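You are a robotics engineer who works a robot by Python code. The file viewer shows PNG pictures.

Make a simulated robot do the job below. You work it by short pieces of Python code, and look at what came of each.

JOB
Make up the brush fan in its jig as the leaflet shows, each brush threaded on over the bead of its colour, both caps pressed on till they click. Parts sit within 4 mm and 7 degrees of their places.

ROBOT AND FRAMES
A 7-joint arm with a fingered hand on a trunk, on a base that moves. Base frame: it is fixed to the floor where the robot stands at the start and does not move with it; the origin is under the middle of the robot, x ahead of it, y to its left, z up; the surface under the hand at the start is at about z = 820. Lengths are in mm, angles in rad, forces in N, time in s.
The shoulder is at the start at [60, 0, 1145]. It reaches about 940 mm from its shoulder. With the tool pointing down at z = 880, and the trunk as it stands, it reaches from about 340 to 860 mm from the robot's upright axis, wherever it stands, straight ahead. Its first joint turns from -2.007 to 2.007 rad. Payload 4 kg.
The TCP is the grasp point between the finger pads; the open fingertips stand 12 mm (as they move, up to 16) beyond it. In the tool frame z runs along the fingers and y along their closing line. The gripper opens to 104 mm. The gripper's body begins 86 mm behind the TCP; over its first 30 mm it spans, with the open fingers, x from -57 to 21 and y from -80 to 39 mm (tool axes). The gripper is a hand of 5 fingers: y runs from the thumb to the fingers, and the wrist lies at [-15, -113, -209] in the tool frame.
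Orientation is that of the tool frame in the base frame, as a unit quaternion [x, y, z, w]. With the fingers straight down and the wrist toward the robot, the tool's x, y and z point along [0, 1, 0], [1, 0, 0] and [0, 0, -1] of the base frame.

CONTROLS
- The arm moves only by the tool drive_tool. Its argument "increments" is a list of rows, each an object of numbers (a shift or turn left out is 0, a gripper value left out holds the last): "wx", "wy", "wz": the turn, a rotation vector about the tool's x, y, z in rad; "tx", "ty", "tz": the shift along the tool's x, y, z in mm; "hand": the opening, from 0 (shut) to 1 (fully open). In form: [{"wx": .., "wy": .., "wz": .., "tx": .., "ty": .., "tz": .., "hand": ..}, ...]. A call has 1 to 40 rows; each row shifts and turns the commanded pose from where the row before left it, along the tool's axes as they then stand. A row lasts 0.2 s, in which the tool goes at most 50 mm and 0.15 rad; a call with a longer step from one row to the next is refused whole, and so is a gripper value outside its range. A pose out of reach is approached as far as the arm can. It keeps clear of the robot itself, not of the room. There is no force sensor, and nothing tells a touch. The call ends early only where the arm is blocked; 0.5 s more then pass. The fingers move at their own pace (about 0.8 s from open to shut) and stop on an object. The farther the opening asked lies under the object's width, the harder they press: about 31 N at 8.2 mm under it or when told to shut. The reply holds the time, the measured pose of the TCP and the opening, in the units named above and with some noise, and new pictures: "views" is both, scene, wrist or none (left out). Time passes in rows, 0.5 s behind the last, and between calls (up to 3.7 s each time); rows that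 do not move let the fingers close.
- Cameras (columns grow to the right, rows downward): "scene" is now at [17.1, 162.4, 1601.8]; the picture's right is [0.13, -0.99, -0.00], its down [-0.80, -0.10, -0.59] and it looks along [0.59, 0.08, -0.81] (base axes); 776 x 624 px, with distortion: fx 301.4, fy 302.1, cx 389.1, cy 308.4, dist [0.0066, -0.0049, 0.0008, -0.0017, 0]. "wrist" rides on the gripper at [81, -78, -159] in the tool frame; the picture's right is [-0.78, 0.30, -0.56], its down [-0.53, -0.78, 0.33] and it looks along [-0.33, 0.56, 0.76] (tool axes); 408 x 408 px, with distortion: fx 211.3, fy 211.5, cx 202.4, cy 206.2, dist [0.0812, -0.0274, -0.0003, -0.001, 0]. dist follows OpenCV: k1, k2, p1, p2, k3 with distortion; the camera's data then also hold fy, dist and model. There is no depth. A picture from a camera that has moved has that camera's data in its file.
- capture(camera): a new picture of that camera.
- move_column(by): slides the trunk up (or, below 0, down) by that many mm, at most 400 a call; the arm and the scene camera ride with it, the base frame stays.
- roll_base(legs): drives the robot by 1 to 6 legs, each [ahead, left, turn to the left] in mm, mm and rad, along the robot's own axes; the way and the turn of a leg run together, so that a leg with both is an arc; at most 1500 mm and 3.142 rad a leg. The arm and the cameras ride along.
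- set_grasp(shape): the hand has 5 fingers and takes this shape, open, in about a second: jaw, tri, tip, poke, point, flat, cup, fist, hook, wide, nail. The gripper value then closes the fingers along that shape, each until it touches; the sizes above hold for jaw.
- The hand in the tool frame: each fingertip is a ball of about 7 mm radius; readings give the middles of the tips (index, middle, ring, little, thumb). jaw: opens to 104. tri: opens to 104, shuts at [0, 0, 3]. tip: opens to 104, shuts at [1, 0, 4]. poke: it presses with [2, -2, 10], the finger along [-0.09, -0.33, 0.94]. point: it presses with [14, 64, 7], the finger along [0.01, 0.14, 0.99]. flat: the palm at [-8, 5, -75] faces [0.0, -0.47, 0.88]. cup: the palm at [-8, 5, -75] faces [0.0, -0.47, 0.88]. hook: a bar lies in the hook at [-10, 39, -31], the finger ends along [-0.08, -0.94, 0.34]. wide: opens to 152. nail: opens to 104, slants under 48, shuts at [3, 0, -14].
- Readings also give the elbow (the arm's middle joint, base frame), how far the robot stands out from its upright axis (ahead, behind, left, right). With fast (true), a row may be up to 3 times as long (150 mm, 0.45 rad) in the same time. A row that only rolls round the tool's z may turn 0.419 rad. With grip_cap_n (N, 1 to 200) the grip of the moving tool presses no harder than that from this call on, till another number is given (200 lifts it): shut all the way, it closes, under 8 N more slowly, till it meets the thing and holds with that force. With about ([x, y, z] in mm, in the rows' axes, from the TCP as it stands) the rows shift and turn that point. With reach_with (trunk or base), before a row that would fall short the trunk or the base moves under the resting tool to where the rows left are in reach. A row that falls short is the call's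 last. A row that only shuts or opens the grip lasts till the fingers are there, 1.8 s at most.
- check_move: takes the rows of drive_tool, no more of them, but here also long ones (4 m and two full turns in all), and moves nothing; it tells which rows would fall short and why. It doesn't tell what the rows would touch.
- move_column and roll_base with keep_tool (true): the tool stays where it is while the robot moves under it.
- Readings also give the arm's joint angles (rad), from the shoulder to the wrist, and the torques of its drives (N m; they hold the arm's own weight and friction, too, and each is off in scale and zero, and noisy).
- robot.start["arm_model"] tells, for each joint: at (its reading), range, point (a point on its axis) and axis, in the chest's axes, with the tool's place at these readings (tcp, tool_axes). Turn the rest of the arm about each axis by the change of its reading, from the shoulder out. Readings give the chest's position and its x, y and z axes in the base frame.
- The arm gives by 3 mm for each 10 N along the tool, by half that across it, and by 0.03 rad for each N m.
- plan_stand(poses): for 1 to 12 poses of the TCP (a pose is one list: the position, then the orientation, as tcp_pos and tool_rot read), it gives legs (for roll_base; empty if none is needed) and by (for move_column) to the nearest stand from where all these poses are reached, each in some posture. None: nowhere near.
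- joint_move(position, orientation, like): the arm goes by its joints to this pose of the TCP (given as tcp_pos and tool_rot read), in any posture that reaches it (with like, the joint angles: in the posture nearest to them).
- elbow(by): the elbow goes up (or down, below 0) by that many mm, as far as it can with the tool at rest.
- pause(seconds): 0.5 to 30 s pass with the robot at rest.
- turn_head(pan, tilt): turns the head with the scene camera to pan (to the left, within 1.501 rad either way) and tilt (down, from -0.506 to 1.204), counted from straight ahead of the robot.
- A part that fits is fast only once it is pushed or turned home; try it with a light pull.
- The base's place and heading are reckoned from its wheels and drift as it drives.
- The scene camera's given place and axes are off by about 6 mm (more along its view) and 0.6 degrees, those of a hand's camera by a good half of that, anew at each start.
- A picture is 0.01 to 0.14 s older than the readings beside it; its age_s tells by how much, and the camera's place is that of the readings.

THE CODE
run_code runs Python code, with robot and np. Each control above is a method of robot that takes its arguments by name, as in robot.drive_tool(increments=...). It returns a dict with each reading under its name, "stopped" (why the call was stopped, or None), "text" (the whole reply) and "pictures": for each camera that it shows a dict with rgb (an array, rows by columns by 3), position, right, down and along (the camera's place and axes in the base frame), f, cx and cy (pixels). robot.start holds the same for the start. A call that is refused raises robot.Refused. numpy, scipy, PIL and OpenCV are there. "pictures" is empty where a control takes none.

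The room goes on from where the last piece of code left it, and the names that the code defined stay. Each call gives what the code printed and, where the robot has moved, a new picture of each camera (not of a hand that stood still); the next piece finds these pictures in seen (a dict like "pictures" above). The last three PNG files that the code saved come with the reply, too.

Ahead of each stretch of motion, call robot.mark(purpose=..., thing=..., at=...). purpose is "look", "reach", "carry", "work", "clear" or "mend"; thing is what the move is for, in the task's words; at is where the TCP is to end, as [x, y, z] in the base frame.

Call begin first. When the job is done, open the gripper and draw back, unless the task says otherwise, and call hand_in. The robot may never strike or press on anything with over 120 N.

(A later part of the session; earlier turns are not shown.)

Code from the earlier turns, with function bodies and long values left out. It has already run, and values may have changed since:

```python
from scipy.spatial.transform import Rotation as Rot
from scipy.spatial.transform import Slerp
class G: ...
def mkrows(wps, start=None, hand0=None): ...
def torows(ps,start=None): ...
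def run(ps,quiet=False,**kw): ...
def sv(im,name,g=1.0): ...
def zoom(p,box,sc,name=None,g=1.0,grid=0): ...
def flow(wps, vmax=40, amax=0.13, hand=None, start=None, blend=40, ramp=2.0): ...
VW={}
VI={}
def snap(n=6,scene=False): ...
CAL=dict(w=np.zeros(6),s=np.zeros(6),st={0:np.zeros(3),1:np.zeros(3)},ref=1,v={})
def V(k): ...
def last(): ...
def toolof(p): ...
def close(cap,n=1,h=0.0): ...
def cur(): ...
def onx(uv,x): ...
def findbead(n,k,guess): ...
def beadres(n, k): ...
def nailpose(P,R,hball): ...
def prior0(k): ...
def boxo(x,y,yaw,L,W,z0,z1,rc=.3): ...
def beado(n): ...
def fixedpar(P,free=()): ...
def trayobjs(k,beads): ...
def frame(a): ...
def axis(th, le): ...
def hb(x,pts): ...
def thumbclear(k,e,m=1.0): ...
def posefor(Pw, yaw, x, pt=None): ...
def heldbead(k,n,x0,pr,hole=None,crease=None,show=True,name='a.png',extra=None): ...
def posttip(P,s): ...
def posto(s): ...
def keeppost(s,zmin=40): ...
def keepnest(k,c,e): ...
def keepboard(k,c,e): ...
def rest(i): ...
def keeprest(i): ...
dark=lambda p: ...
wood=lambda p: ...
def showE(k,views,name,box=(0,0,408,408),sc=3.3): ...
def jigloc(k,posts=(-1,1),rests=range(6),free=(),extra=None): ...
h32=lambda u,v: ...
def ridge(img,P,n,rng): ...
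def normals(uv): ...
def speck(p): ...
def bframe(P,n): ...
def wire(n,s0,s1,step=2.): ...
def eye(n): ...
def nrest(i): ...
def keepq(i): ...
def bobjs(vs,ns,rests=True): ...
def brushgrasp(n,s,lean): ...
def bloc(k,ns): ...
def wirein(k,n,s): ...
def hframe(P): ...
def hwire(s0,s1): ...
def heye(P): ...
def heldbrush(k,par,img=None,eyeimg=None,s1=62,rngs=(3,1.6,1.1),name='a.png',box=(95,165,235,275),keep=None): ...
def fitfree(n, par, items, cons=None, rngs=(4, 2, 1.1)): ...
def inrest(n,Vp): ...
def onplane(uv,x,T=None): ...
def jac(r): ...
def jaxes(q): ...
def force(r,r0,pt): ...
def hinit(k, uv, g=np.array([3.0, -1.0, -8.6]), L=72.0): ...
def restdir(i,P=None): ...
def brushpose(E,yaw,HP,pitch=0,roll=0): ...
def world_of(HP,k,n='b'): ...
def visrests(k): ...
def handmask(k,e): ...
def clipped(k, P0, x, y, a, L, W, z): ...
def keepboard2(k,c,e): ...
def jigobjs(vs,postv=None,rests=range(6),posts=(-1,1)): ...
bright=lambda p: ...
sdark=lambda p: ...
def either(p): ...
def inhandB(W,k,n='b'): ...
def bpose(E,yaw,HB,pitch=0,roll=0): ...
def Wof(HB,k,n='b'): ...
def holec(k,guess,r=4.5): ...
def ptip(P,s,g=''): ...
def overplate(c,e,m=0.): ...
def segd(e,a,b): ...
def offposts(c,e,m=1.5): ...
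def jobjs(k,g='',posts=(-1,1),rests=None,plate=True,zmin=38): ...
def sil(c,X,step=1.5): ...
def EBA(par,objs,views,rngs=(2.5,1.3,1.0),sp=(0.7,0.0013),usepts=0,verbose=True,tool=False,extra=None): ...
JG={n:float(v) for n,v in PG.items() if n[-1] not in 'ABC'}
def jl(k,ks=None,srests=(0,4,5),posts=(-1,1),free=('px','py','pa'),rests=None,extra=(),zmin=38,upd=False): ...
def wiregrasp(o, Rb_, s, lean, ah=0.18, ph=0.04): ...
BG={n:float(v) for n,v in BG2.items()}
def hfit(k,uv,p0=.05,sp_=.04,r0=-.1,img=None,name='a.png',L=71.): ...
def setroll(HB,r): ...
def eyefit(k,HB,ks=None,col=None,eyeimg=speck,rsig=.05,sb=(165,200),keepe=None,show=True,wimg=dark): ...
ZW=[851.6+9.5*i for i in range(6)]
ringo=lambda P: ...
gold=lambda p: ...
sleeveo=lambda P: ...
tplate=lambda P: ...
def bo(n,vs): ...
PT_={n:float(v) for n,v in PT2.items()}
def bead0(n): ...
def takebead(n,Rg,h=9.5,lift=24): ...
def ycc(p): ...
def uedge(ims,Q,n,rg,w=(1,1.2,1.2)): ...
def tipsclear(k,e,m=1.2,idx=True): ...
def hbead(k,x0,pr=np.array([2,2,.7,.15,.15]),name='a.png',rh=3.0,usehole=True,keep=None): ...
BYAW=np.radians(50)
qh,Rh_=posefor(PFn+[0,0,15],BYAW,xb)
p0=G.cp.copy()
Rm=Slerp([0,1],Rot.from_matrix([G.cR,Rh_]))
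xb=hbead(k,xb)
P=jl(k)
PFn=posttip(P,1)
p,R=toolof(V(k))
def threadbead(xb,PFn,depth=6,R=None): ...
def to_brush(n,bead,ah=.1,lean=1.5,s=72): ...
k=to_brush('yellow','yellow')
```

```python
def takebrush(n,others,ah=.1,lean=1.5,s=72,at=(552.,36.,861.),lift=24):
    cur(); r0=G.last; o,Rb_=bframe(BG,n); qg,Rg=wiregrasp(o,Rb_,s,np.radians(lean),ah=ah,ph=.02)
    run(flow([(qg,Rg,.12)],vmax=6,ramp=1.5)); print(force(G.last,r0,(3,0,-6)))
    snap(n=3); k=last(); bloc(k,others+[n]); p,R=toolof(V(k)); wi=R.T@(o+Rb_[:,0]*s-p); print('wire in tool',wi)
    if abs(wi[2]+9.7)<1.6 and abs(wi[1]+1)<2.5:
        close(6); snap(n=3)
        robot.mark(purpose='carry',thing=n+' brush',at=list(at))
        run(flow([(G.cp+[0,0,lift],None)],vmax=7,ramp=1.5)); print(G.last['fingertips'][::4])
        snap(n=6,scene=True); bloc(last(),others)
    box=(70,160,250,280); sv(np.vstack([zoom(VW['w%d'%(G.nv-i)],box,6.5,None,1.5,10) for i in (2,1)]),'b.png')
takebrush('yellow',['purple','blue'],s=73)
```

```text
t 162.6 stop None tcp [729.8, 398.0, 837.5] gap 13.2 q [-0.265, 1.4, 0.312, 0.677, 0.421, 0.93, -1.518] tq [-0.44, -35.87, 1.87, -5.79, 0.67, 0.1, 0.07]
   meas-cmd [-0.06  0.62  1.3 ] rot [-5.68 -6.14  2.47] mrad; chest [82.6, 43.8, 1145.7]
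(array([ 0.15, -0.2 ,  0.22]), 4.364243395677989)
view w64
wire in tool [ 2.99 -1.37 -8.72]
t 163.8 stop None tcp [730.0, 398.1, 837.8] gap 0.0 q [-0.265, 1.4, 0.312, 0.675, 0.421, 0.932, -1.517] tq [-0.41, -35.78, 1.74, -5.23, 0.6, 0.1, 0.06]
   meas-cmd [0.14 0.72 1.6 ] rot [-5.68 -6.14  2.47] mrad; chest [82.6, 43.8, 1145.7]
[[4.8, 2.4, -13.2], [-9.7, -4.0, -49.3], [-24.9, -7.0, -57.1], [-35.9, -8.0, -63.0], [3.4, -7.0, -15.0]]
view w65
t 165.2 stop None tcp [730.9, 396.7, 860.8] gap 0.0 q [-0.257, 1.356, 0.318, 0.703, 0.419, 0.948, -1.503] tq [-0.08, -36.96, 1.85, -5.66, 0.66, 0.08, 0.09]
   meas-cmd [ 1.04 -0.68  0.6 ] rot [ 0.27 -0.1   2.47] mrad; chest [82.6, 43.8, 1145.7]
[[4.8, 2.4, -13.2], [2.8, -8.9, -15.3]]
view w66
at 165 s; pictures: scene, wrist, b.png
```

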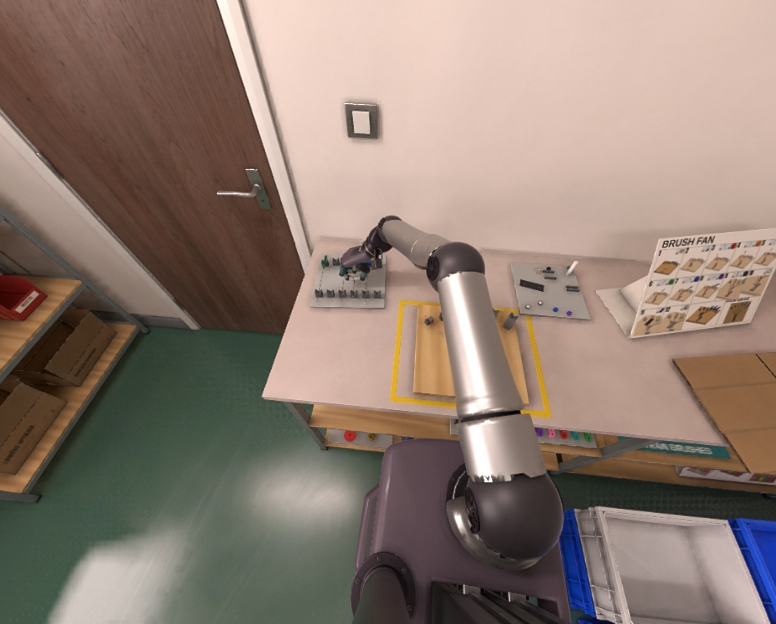

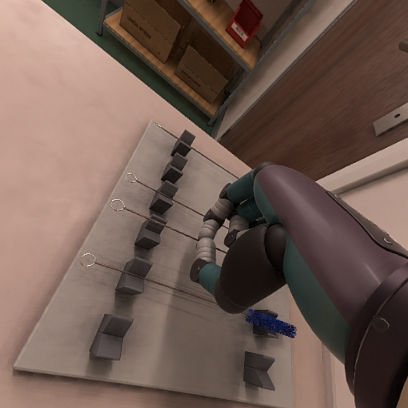

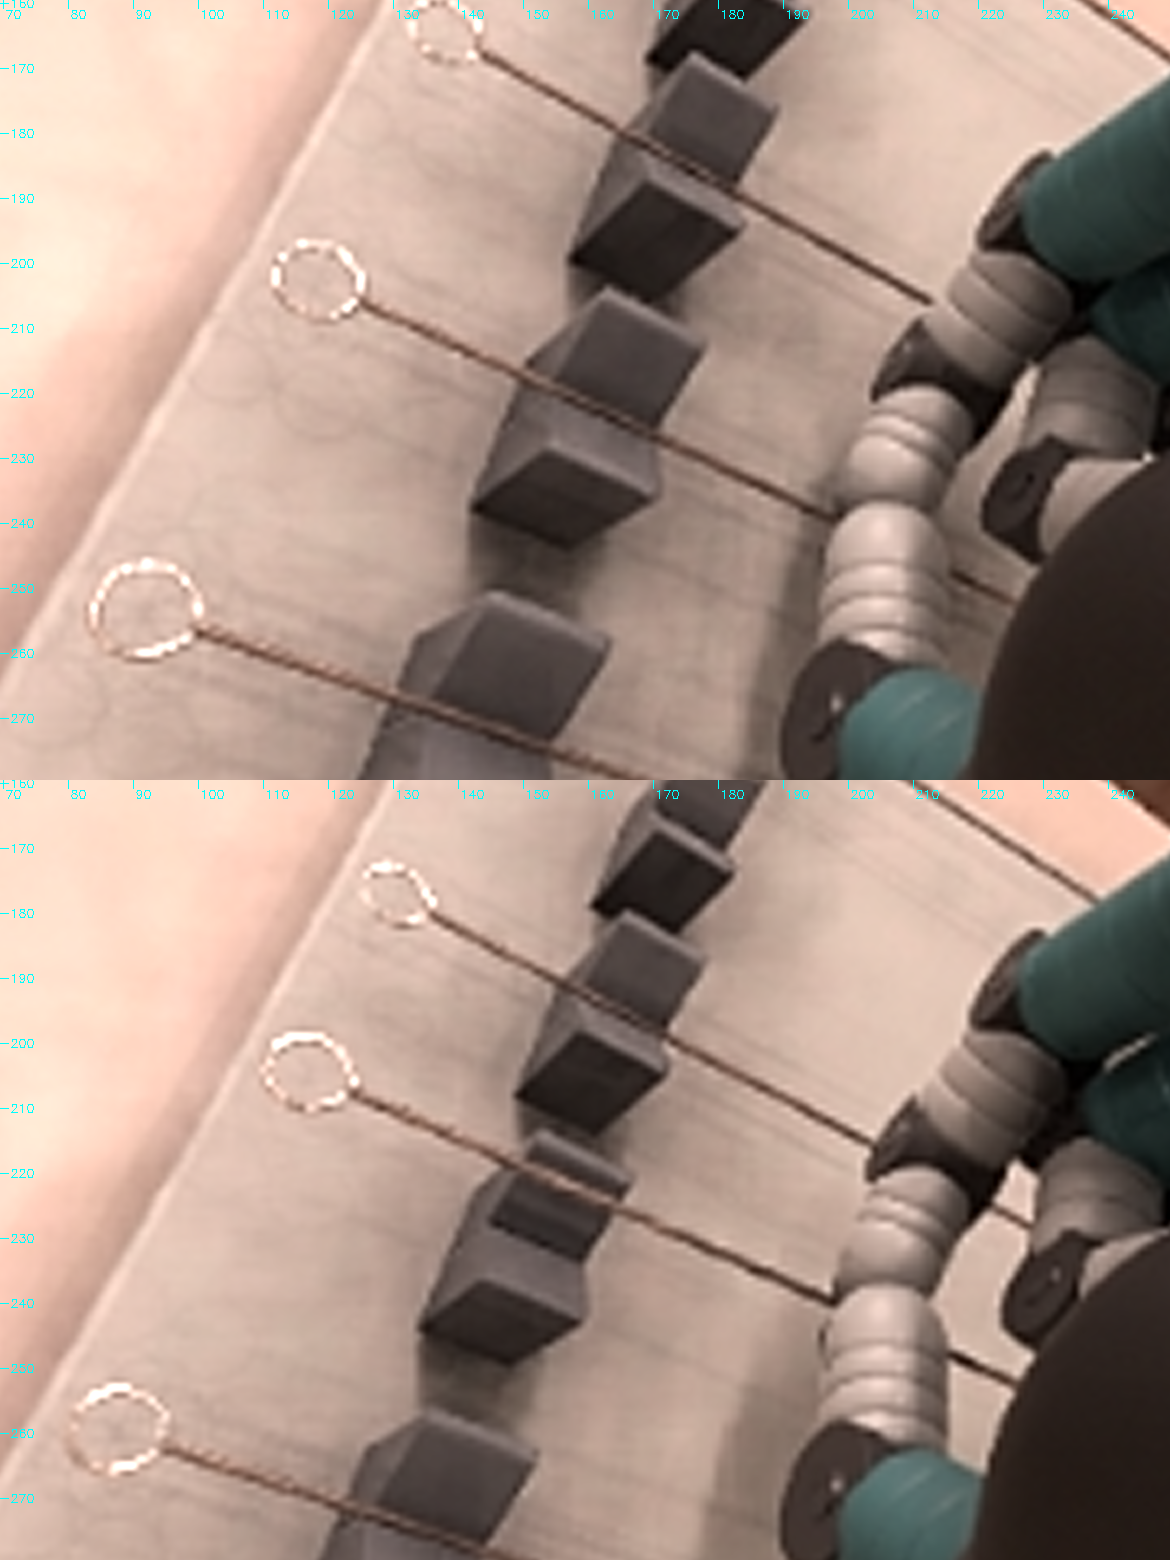

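```python
k0=last(); H0=hfit(k0,(117,204.3),p0=.03,r0=-.1,L=72)
G.last=robot.pause(seconds=1.5); print(G.last['clock'],G.last['fingertips'][::4])
snap(n=6); k=last(); CAL['v'][k]=CAL['v'][k0].copy(); HB=hfit(k,(117,204.3),p0=.03,r0=-.1,L=72,name=None)
box=(100,190,235,275); sv(np.vstack([zoom(VW[q],box,9,None,1.5,10) for q in (k0,k)]),'b.png')
```

```text
{'Re': 4.23, 'y': -2.02, 'z': -9.766, 's': 76.632, 'a': 0.106, 'p': 0.04, 'r': -0.005} eye [ 76.14 -10.15  -6.69] sd {'y': 0.175, 'z': 0.33, 's': 0.092, 'a': 0.01, 'p': 0.023, 'r': 0.057}
eye to grip 73.35411895817646
166.7 [[4.2, 2.8, -13.7], [2.3, -7.9, -15.3]]
view w67
{'Re': 4.23, 'y': -1.977, 'z': -9.806, 's': 75.875, 'a': 0.091, 'p': 0.013, 'r': 0.159} eye [75.55 -8.9  -8.86] sd {'y': 0.181, 'z': 0.329, 's': 0.123, 'a': 0.013, 'p': 0.027, 'r': 0.109}
eye to grip 72.58623374142658
at 167 s; pictures: scene, wrist, a.png, b.png
```

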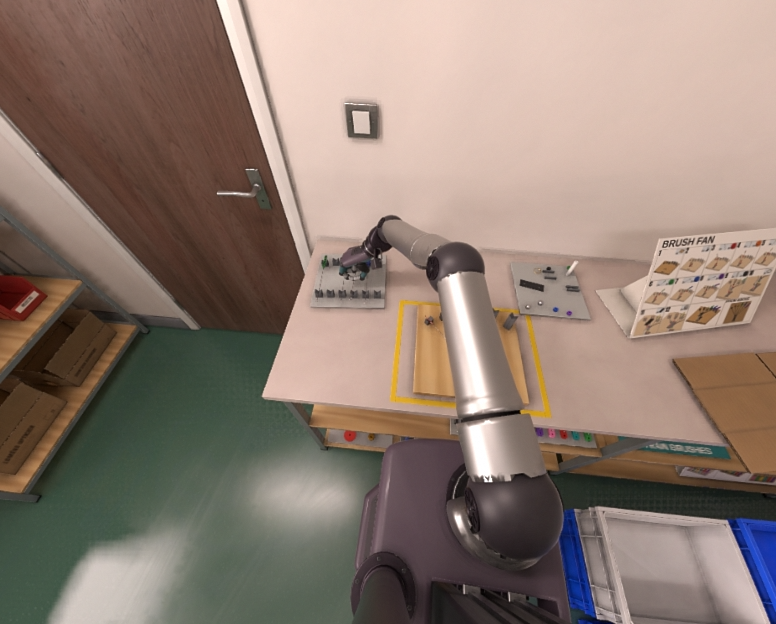

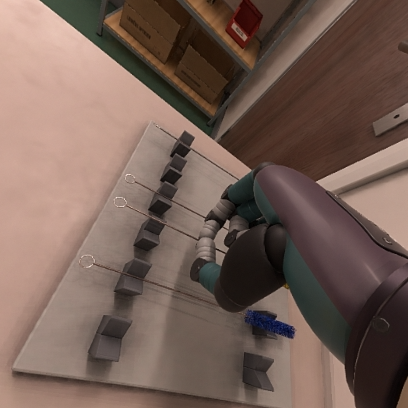

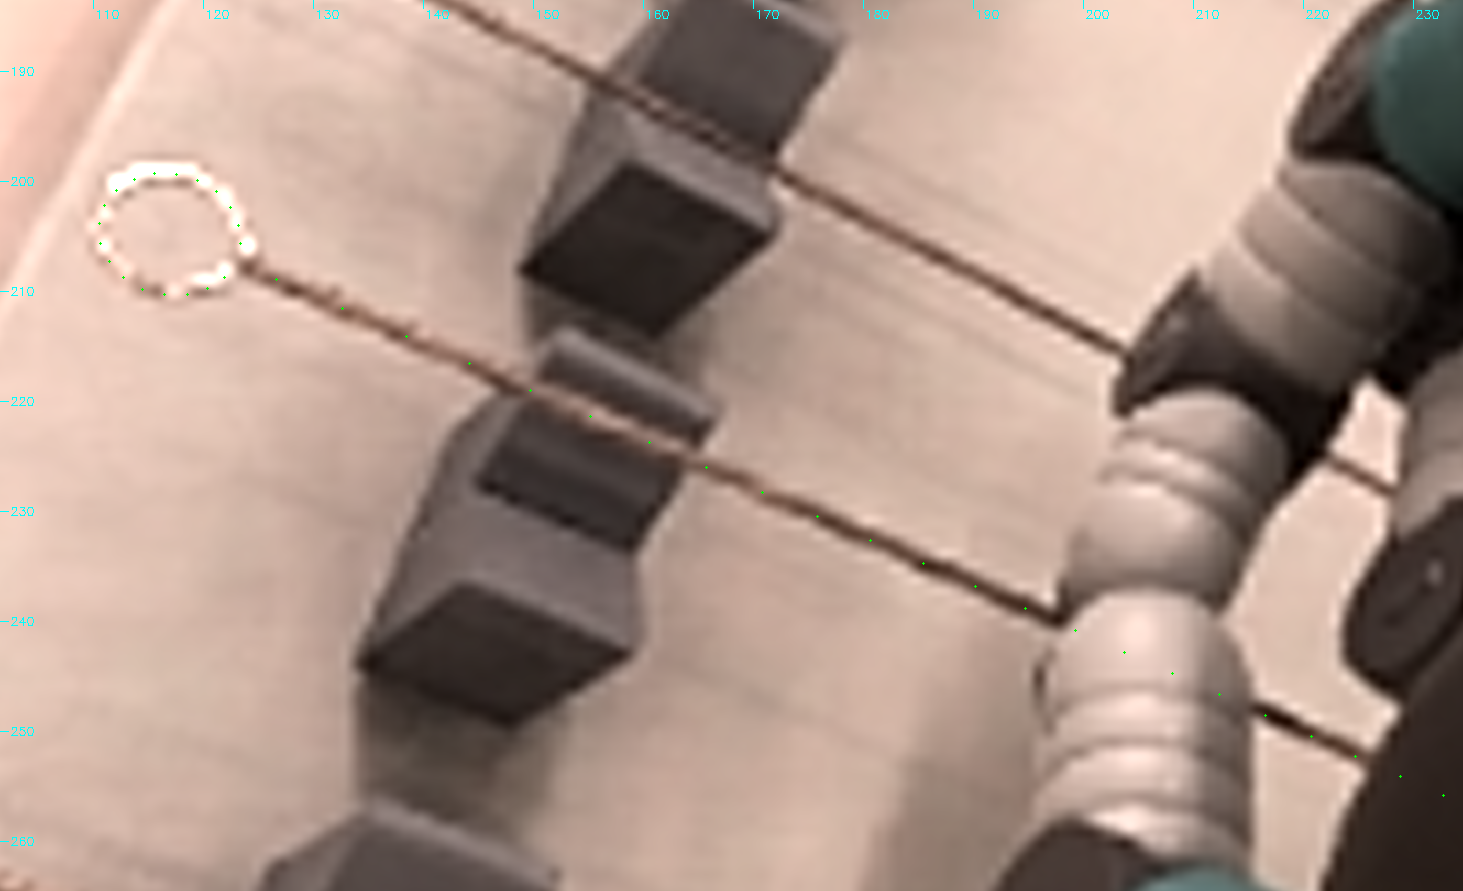

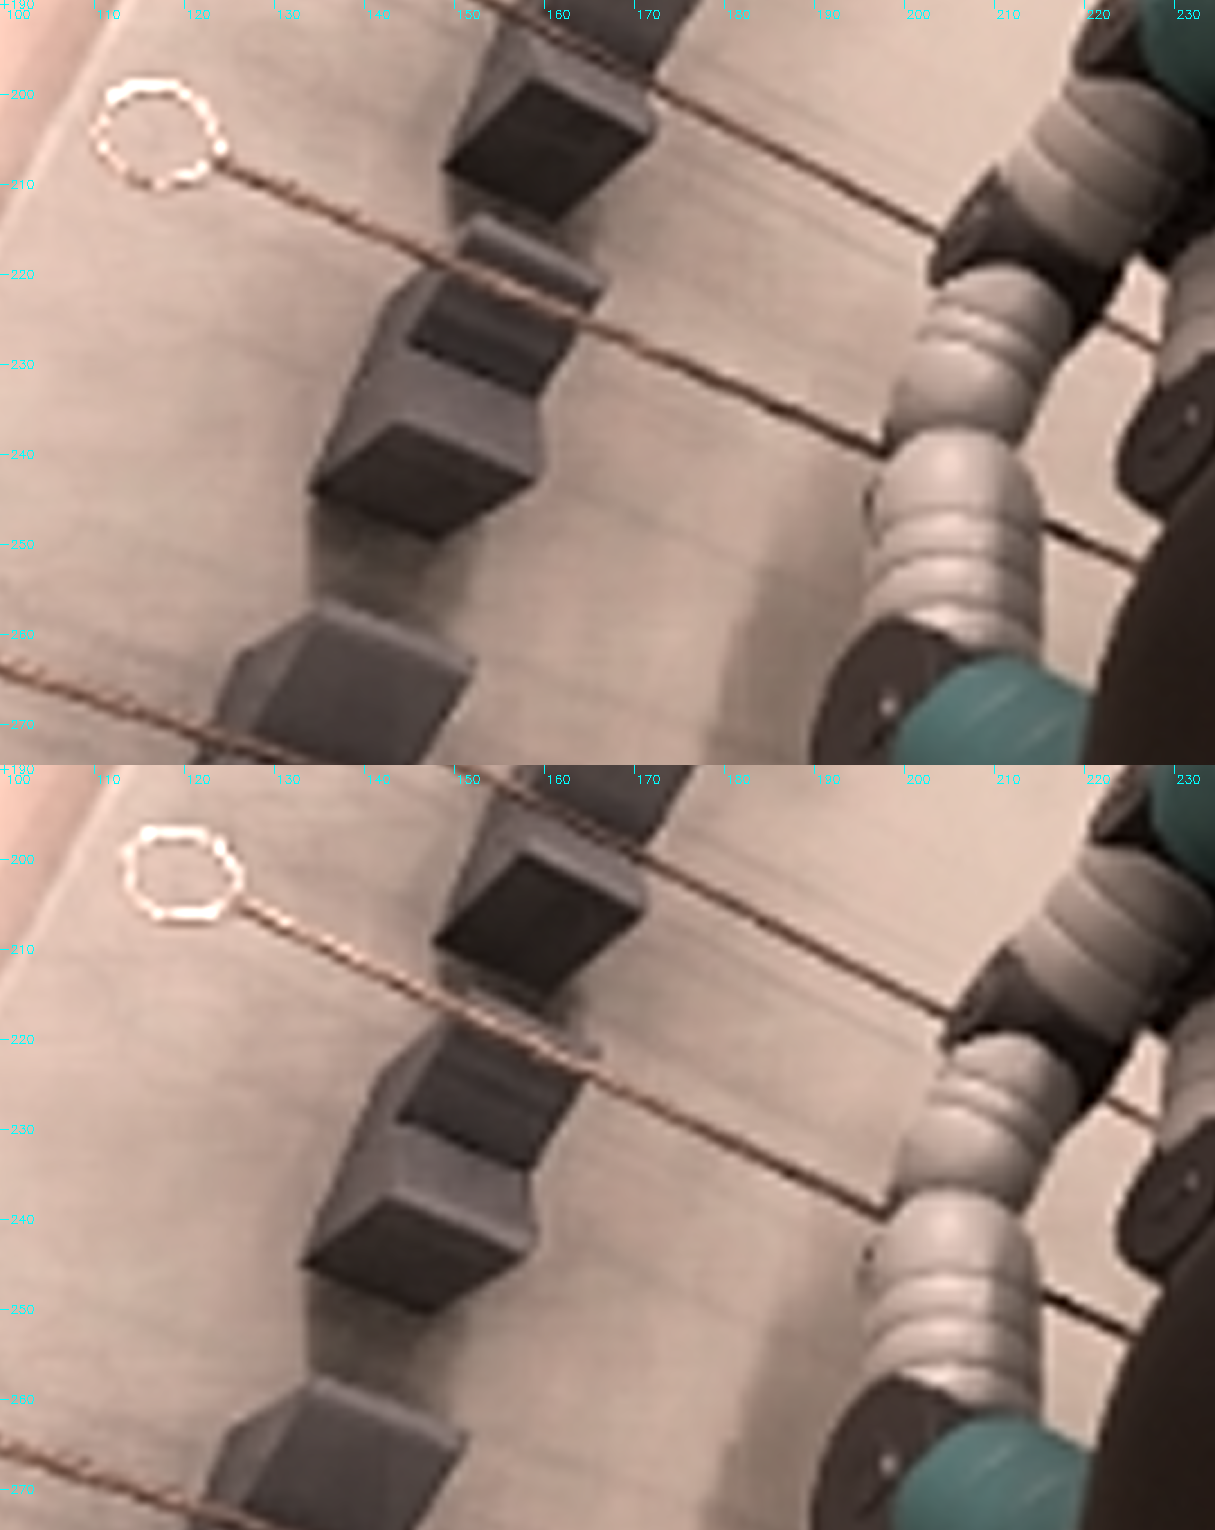

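```python
ks_=[last()]
for i in range(2):
    G.last=robot.pause(seconds=1.5); print(G.last['clock'],G.last['fingertips'][::4]); snap(n=4); ks_.append(last())
box=(100,180,235,255); sv(np.vstack([zoom(VW[q],box,7,None,1.5,10) for q in ks_]),'b.png')
```

```text
168.2 [[4.2, 2.8, -13.7], [2.3, -7.9, -15.3]]
view w68
169.7 [[4.2, 2.8, -13.7], [2.3, -7.9, -15.3]]
view w69
at 170 s; pictures: scene, wrist, b.png
```

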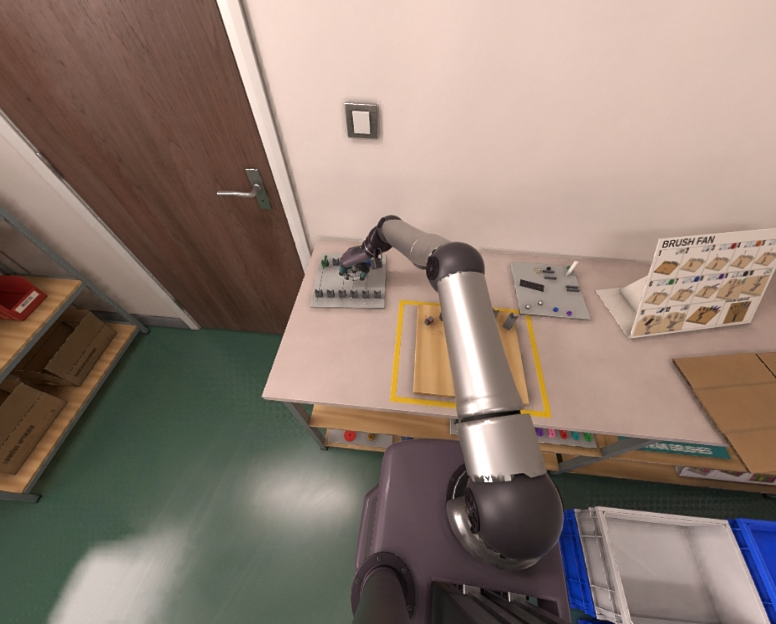

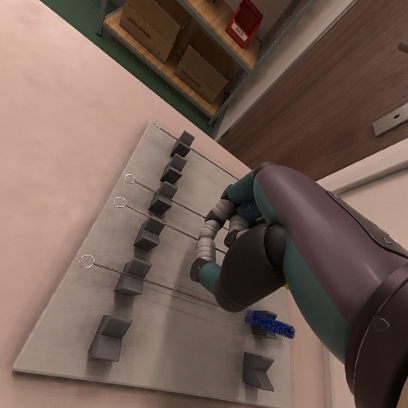

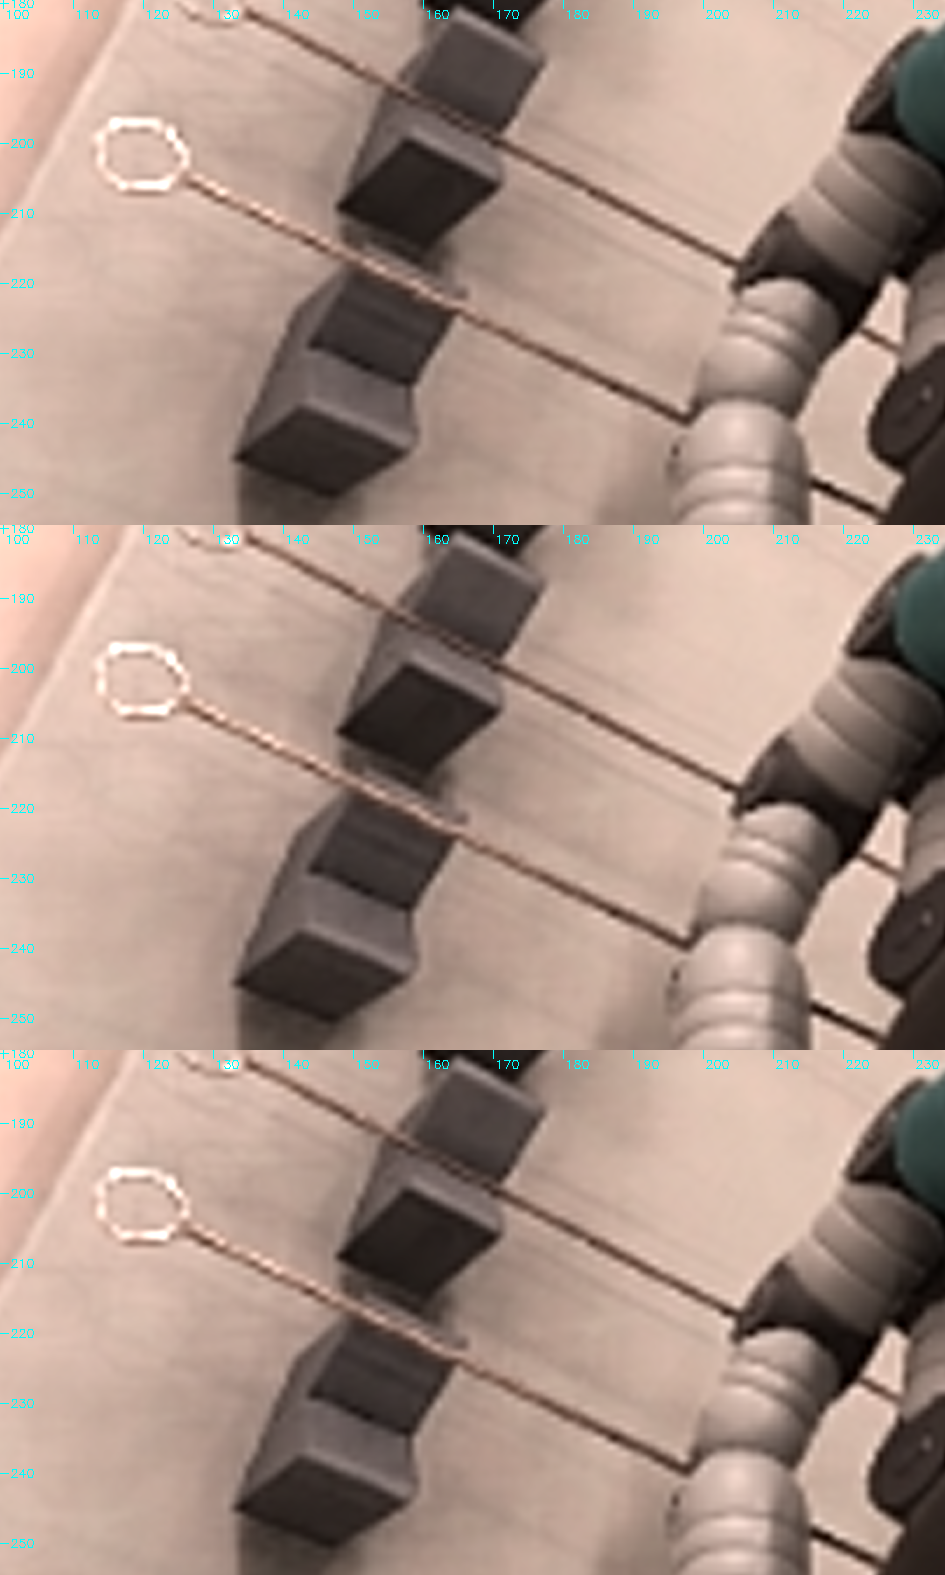

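```python
k=last(); bloc(k,['purple','blue'])
HB=hfit(k,(119.7,201.6),p0=.08,sp_=.06,r0=-.2,L=73,name='b.png',img=speck); print(Wof(HB,k))
def to_post(HB,i,rl,h=18,lift=45):
    cur(); PFn=posttip(JG,1); q,Rq=bpose(PFn+[0,0,h],restdir(i,PFn),HB,roll=rl); print(q,Rq)
    t=robot.check_move(increments=torows([(q,Rq,0),(q-[0,0,PFn[2]+h-ZW[i]],Rq,0)]))['text']; assert t.startswith('every'),t
    p0=G.cp.copy()
    run(flow([(p0+[-5,-3,lift],None),(p0+[-40,-55,950-p0[2]],None),(q+[20,35,22],Rq),(q,Rq)],vmax=35,blend=30,ramp=3))
    snap(n=8,scene=True); k=last(); print(G.last['fingertips'][::4]); return k
```

```text
{'Re': 4.23, 'y': -2.246, 'z': -9.918, 's': 76.063, 'a': 0.033, 'p': 0.112, 'r': -0.159} eye [75.55 -4.76 -1.43] sd {'y': 0.18, 'z': 0.331, 's': 0.206, 'a': 0.014, 'p': 0.03, 'r': 0.048}
eye to grip 72.77054627110245
{'bx': np.float64(655.0754464957341), 'by': np.float64(392.102192418342), 'bz': np.float64(863.6314606140672), 'ba': np.float64(0.0452304265710701), 'bp': np.float64(0.09148736005623292), 'br': np.float64(-0.13035617024313562), 'Re': 4.25}
at 170 s; pictures: b.png
```

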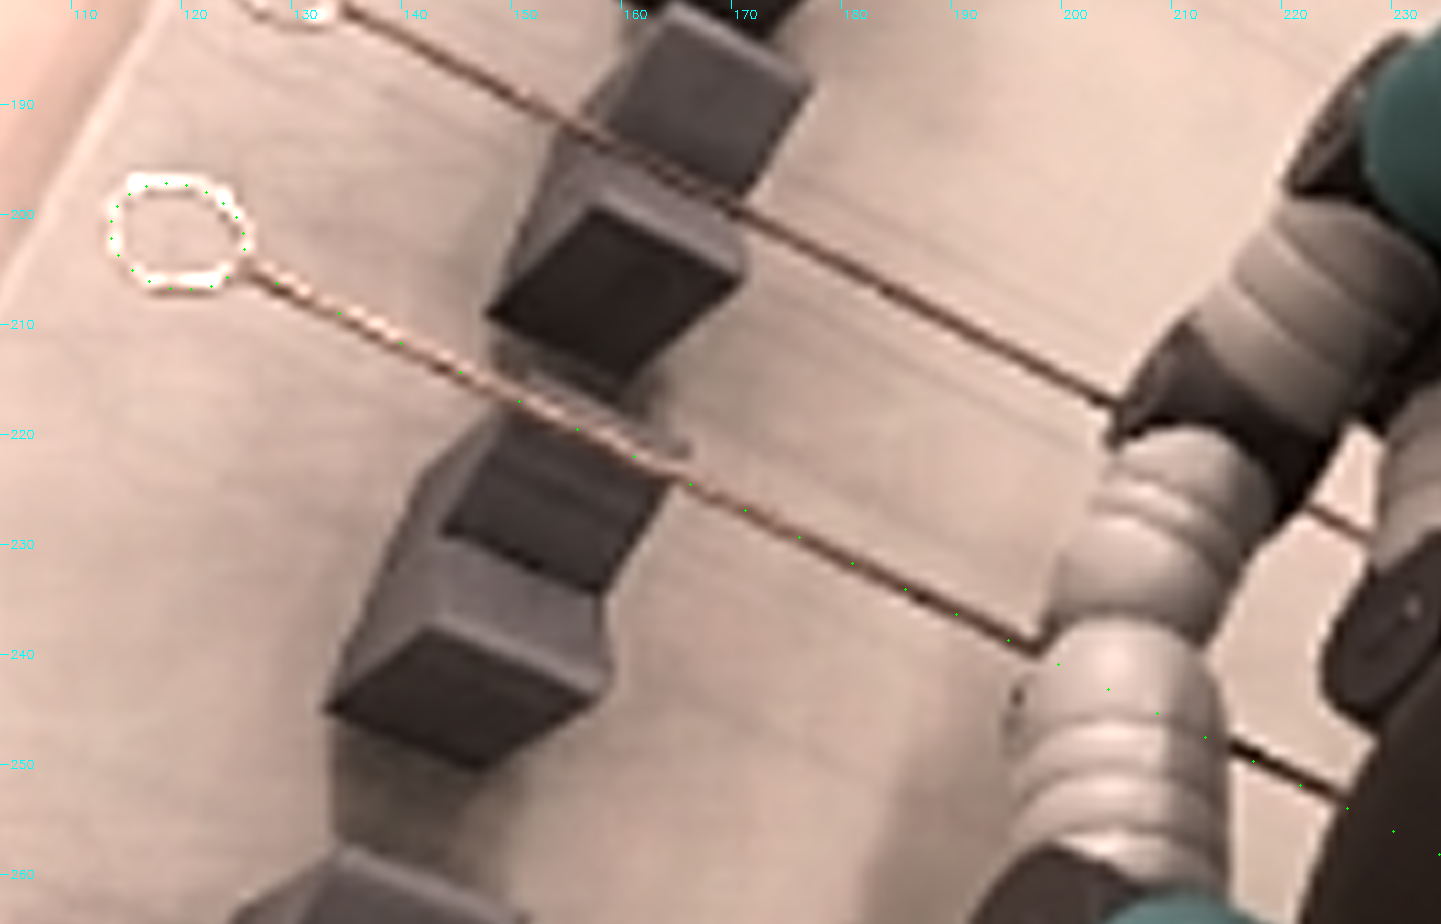

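```python
HB=hfit(k,(119.7,201.6),p0=.07,sp_=.03,r0=-.2,L=73,name=None,img=speck)
k=to_post(HB,2,-.1,h=20,lift=40)
zoom(VW[k],(40,140,260,320),6.4,'a.png',1.5,10)
zoom(VW['s'+k[1:]],(400,270,520,400),10,'b.png',1.2,10)
```

```text
{'Re': 4.23, 'y': -2.228, 'z': -9.872, 's': 75.92, 'a': 0.046, 'p': 0.084, 'r': -0.186} eye [75.57 -5.71 -3.49] sd {'y': 0.18, 'z': 0.332, 's': 0.111, 'a': 0.01, 'p': 0.02, 'r': 0.039}
eye to grip 72.63258354718589
[553.41  39.5  928.05] [[-0.99 -0.12 -0.1 ]
 [-0.13  0.99  0.07]
 [ 0.09  0.08 -0.99]]
t 174.1 stop None tcp [554.5, 37.5, 930.1] gap 0.0 q [0.515, 0.82, 0.333, 1.632, 0.442, 1.122, -2.189] tq [-0.59, -24.47, 2.15, -3.29, 0.69, 0.56, 0.03]
   meas-cmd [ 1.09 -2.    2.05] rot [-2.11  0.82  5.32] mrad; chest [82.1, 43.1, 1146.3]
view w70
[[4.2, 2.8, -13.7], [2.3, -7.9, -15.3]]
at 174 s; pictures: scene, wrist, a.png, b.png
```

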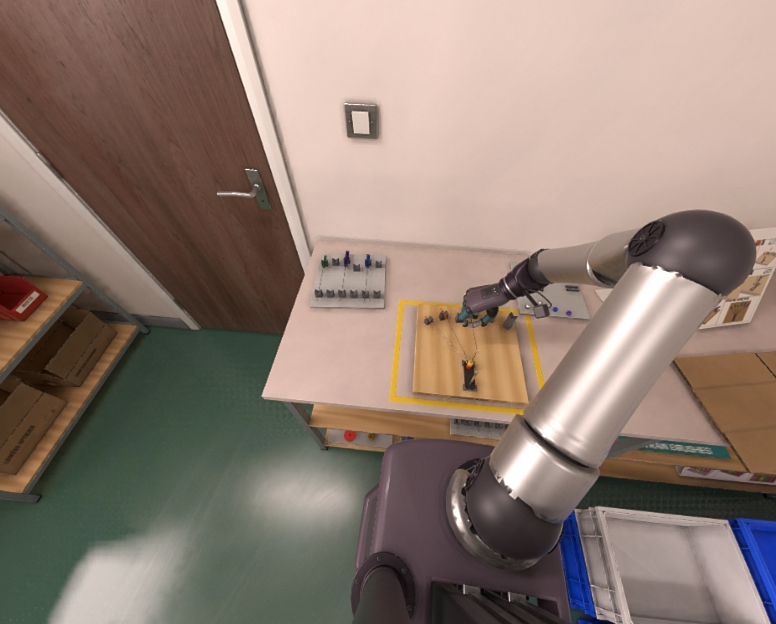

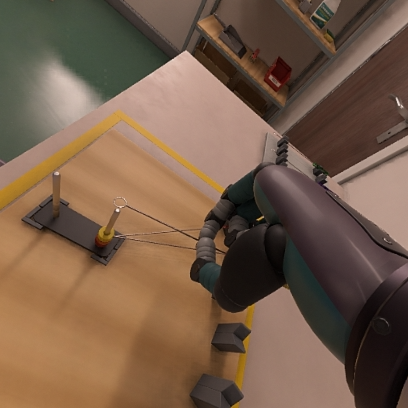

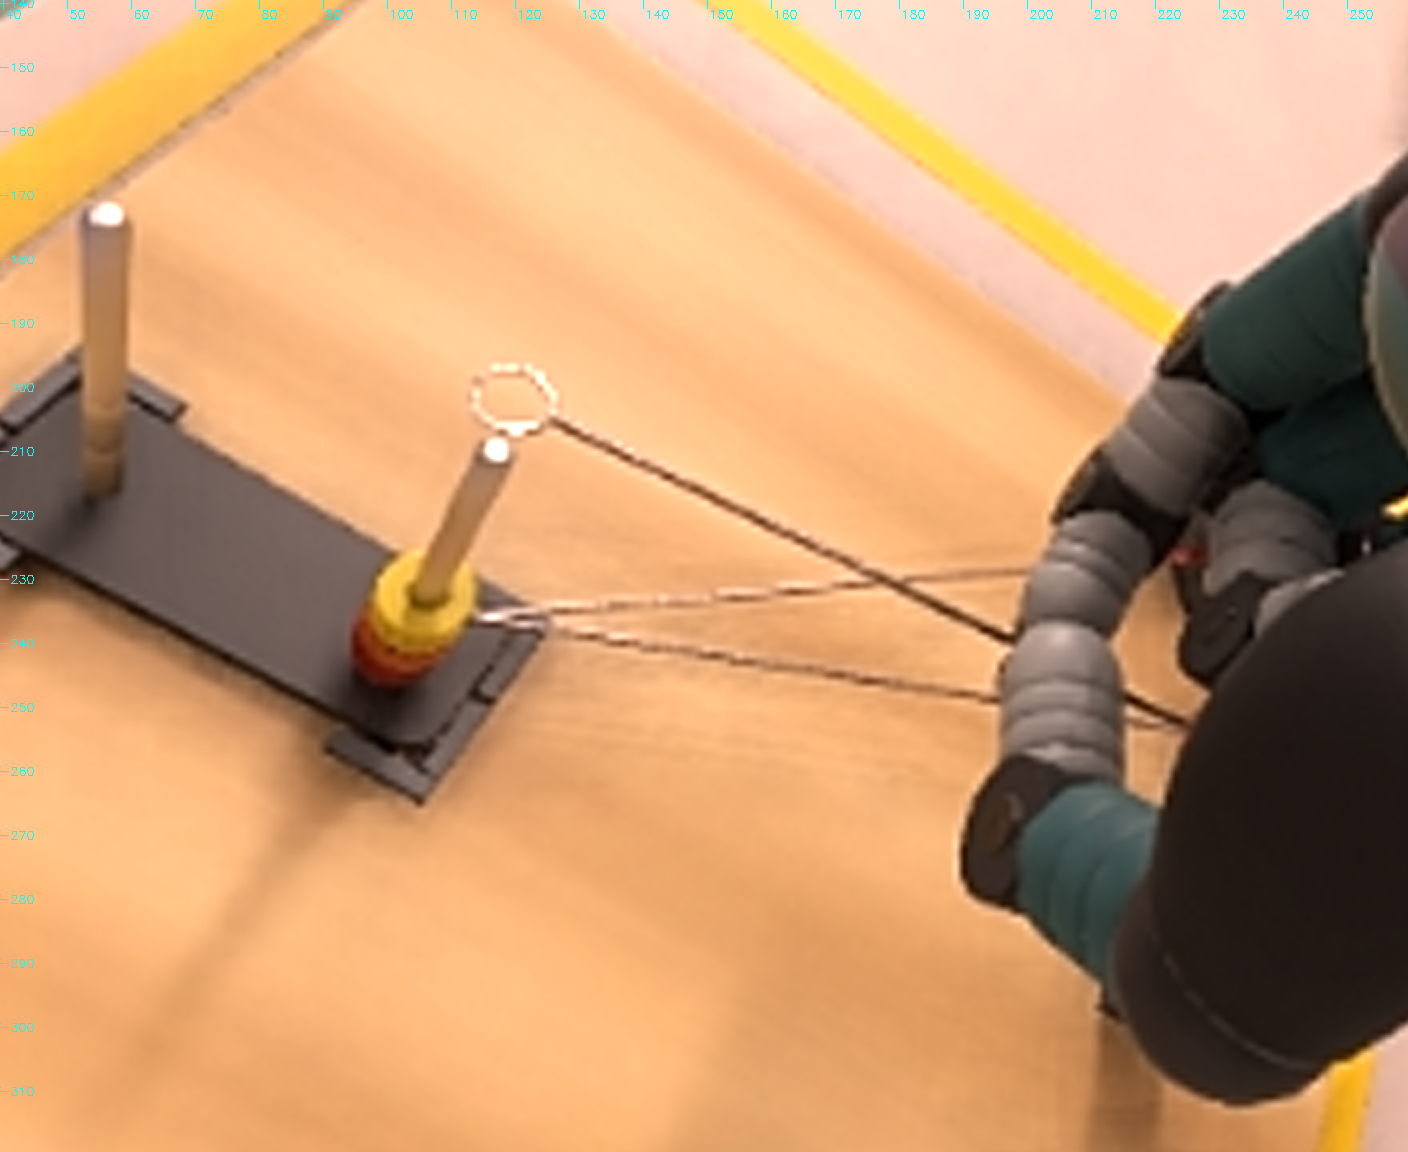

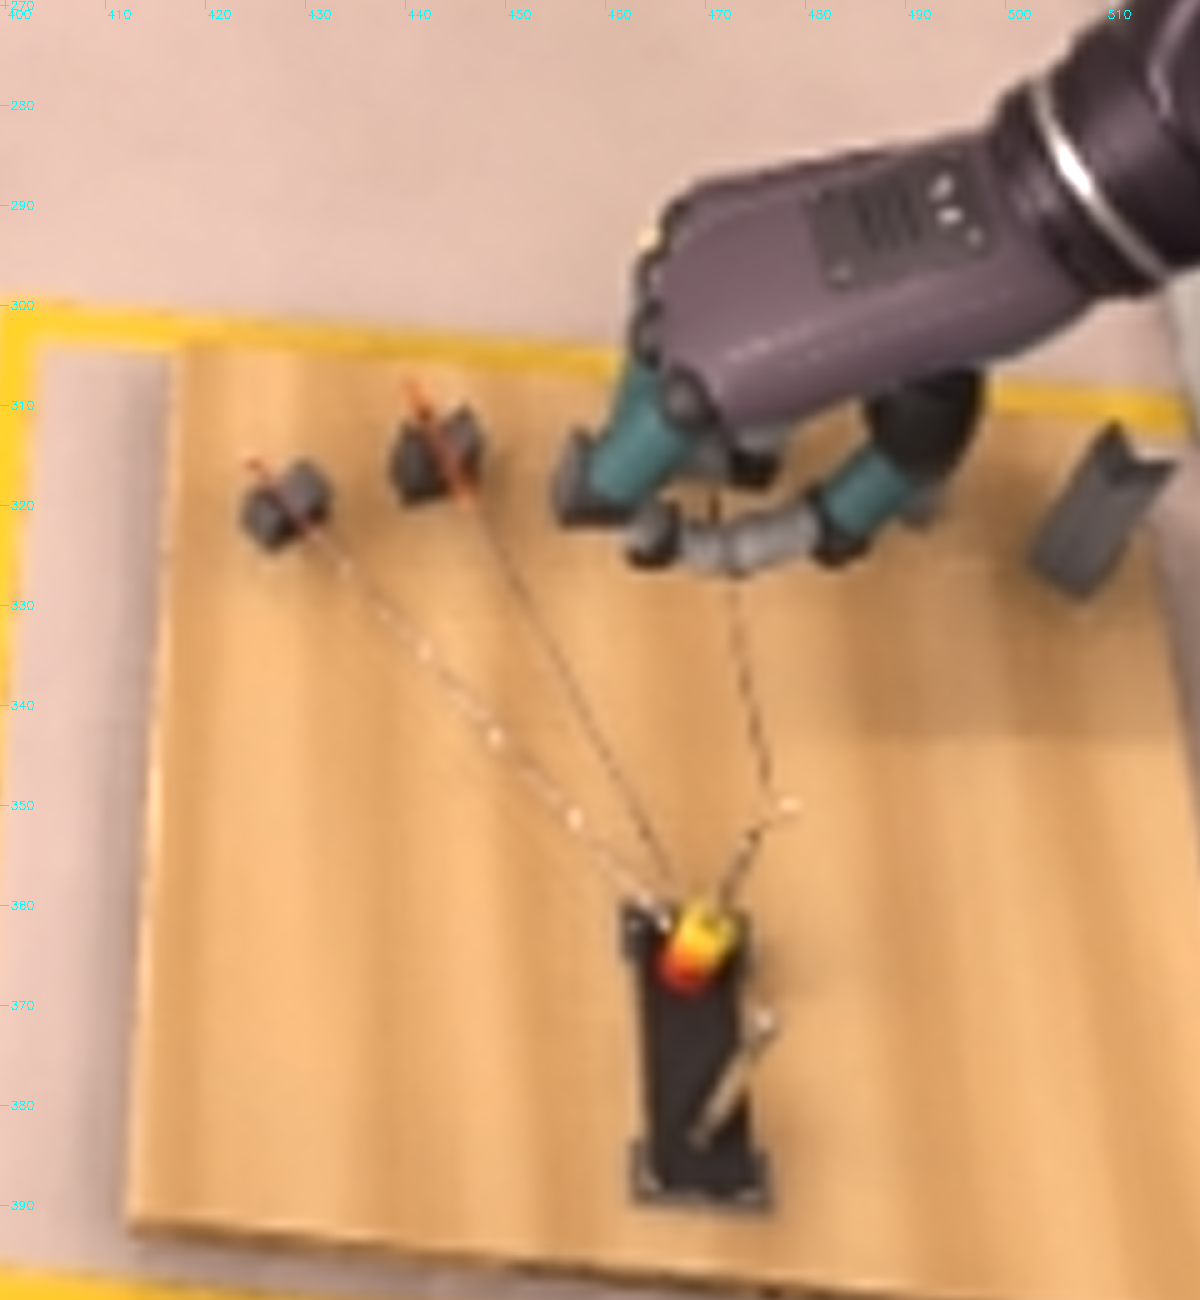

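```python
k='w70'; VI[k]['mask']=[((119.7,201.6),(119.7,201.6),7.5)]
P=jl(k,'s70',srests=(0,1,5),zmin=30); showE(k,[k,'s70'],'b.png',(0,90,260,408),4)
W2,HB2=eyefit(k,HB,'s70',None); print(posttip(JG,1),posttip(P,1),restdir(2,posttip(P,1)))
```

```text
tcp [553.22  36.29 930.26] -cmd [-0.19 -3.21  2.21] dv [-0.53 -0.96 -0.22  1.11  1.31  0.21] {'px': np.float64(-0.077), 'py': np.float64(0.035), 'pa': np.float64(0.014)} rms 0.54 far post [479.72  24.16 917.67]
{'bx': np.float64(479.205), 'by': np.float64(22.644), 'bz': np.float64(935.69), 'ba': np.float64(0.16), 'bp': np.float64(0.02), 'br': np.float64(-0.097)} [0.16 0.3  0.54 0.01 0.02 0.04]
eye in tool [75.36 -3.63  1.08]
[479.81  23.79 917.67] [479.72  24.16 917.67] 0.16710016232840694
at 174 s; pictures: b.png, a.png
```

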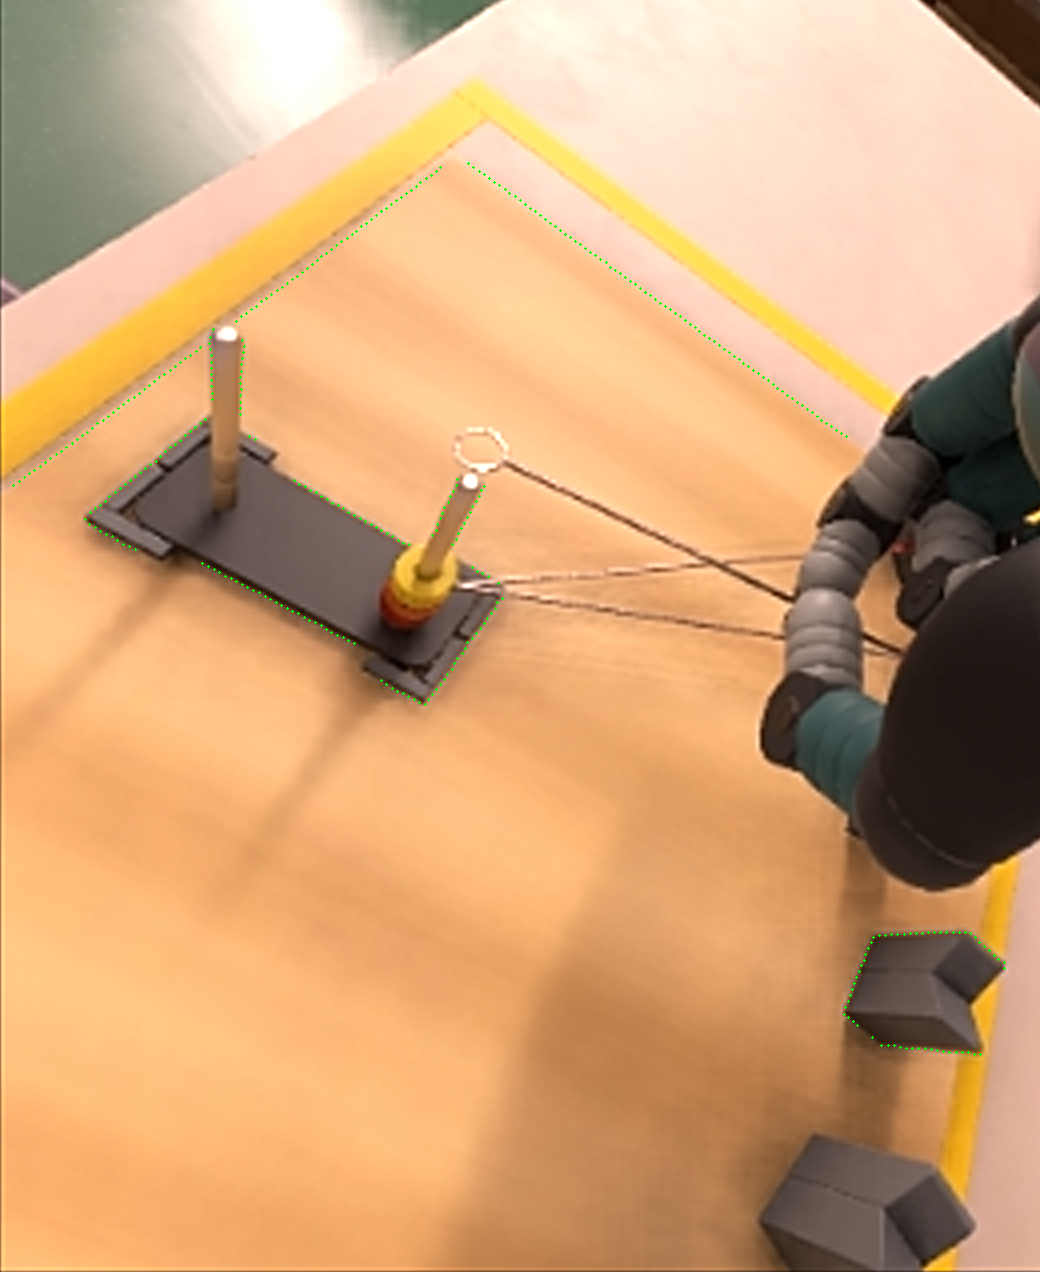

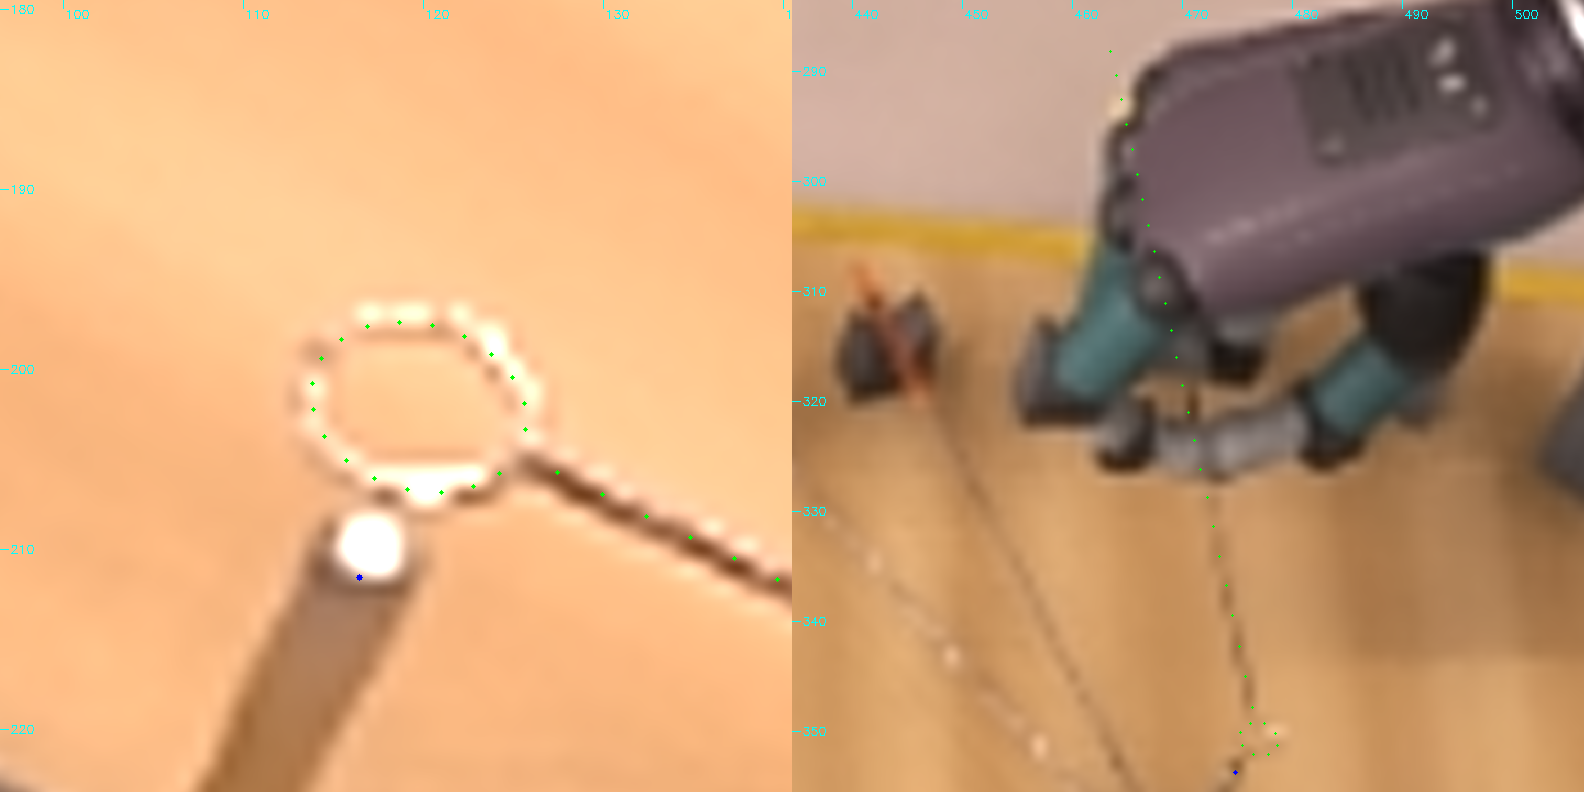

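```python
HB=HB2; G.last=robot.pause(seconds=1.2); snap(n=6,scene=True); k=last(); ks='s'+k[1:]
VI[k]['mask']=[((119.7,201.6),(119.7,201.6),7.5)]
P=jl(k,ks,srests=(0,1,5),zmin=30)
W2,HB2=eyefit(k,HB,ks,None,show=False)
```

```text
view w71
tcp [552.93  37.16 929.75] -cmd [-0.48 -2.33  1.7 ] dv [ 0.07 -1.92  0.86  0.97  1.35 -0.17] {'px': np.float64(-0.117), 'py': np.float64(0.061), 'pa': np.float64(0.013)} rms 0.53 far post [479.68  24.18 917.67]
{'bx': np.float64(478.719), 'by': np.float64(24.157), 'bz': np.float64(934.023), 'ba': np.float64(0.138), 'bp': np.float64(0.057), 'br': np.float64(-0.086)} [0.16 0.33 0.59 0.01 0.02 0.04]
eye in tool [75.37 -3.11  2.26]
at 175 s; pictures: scene, wrist
```

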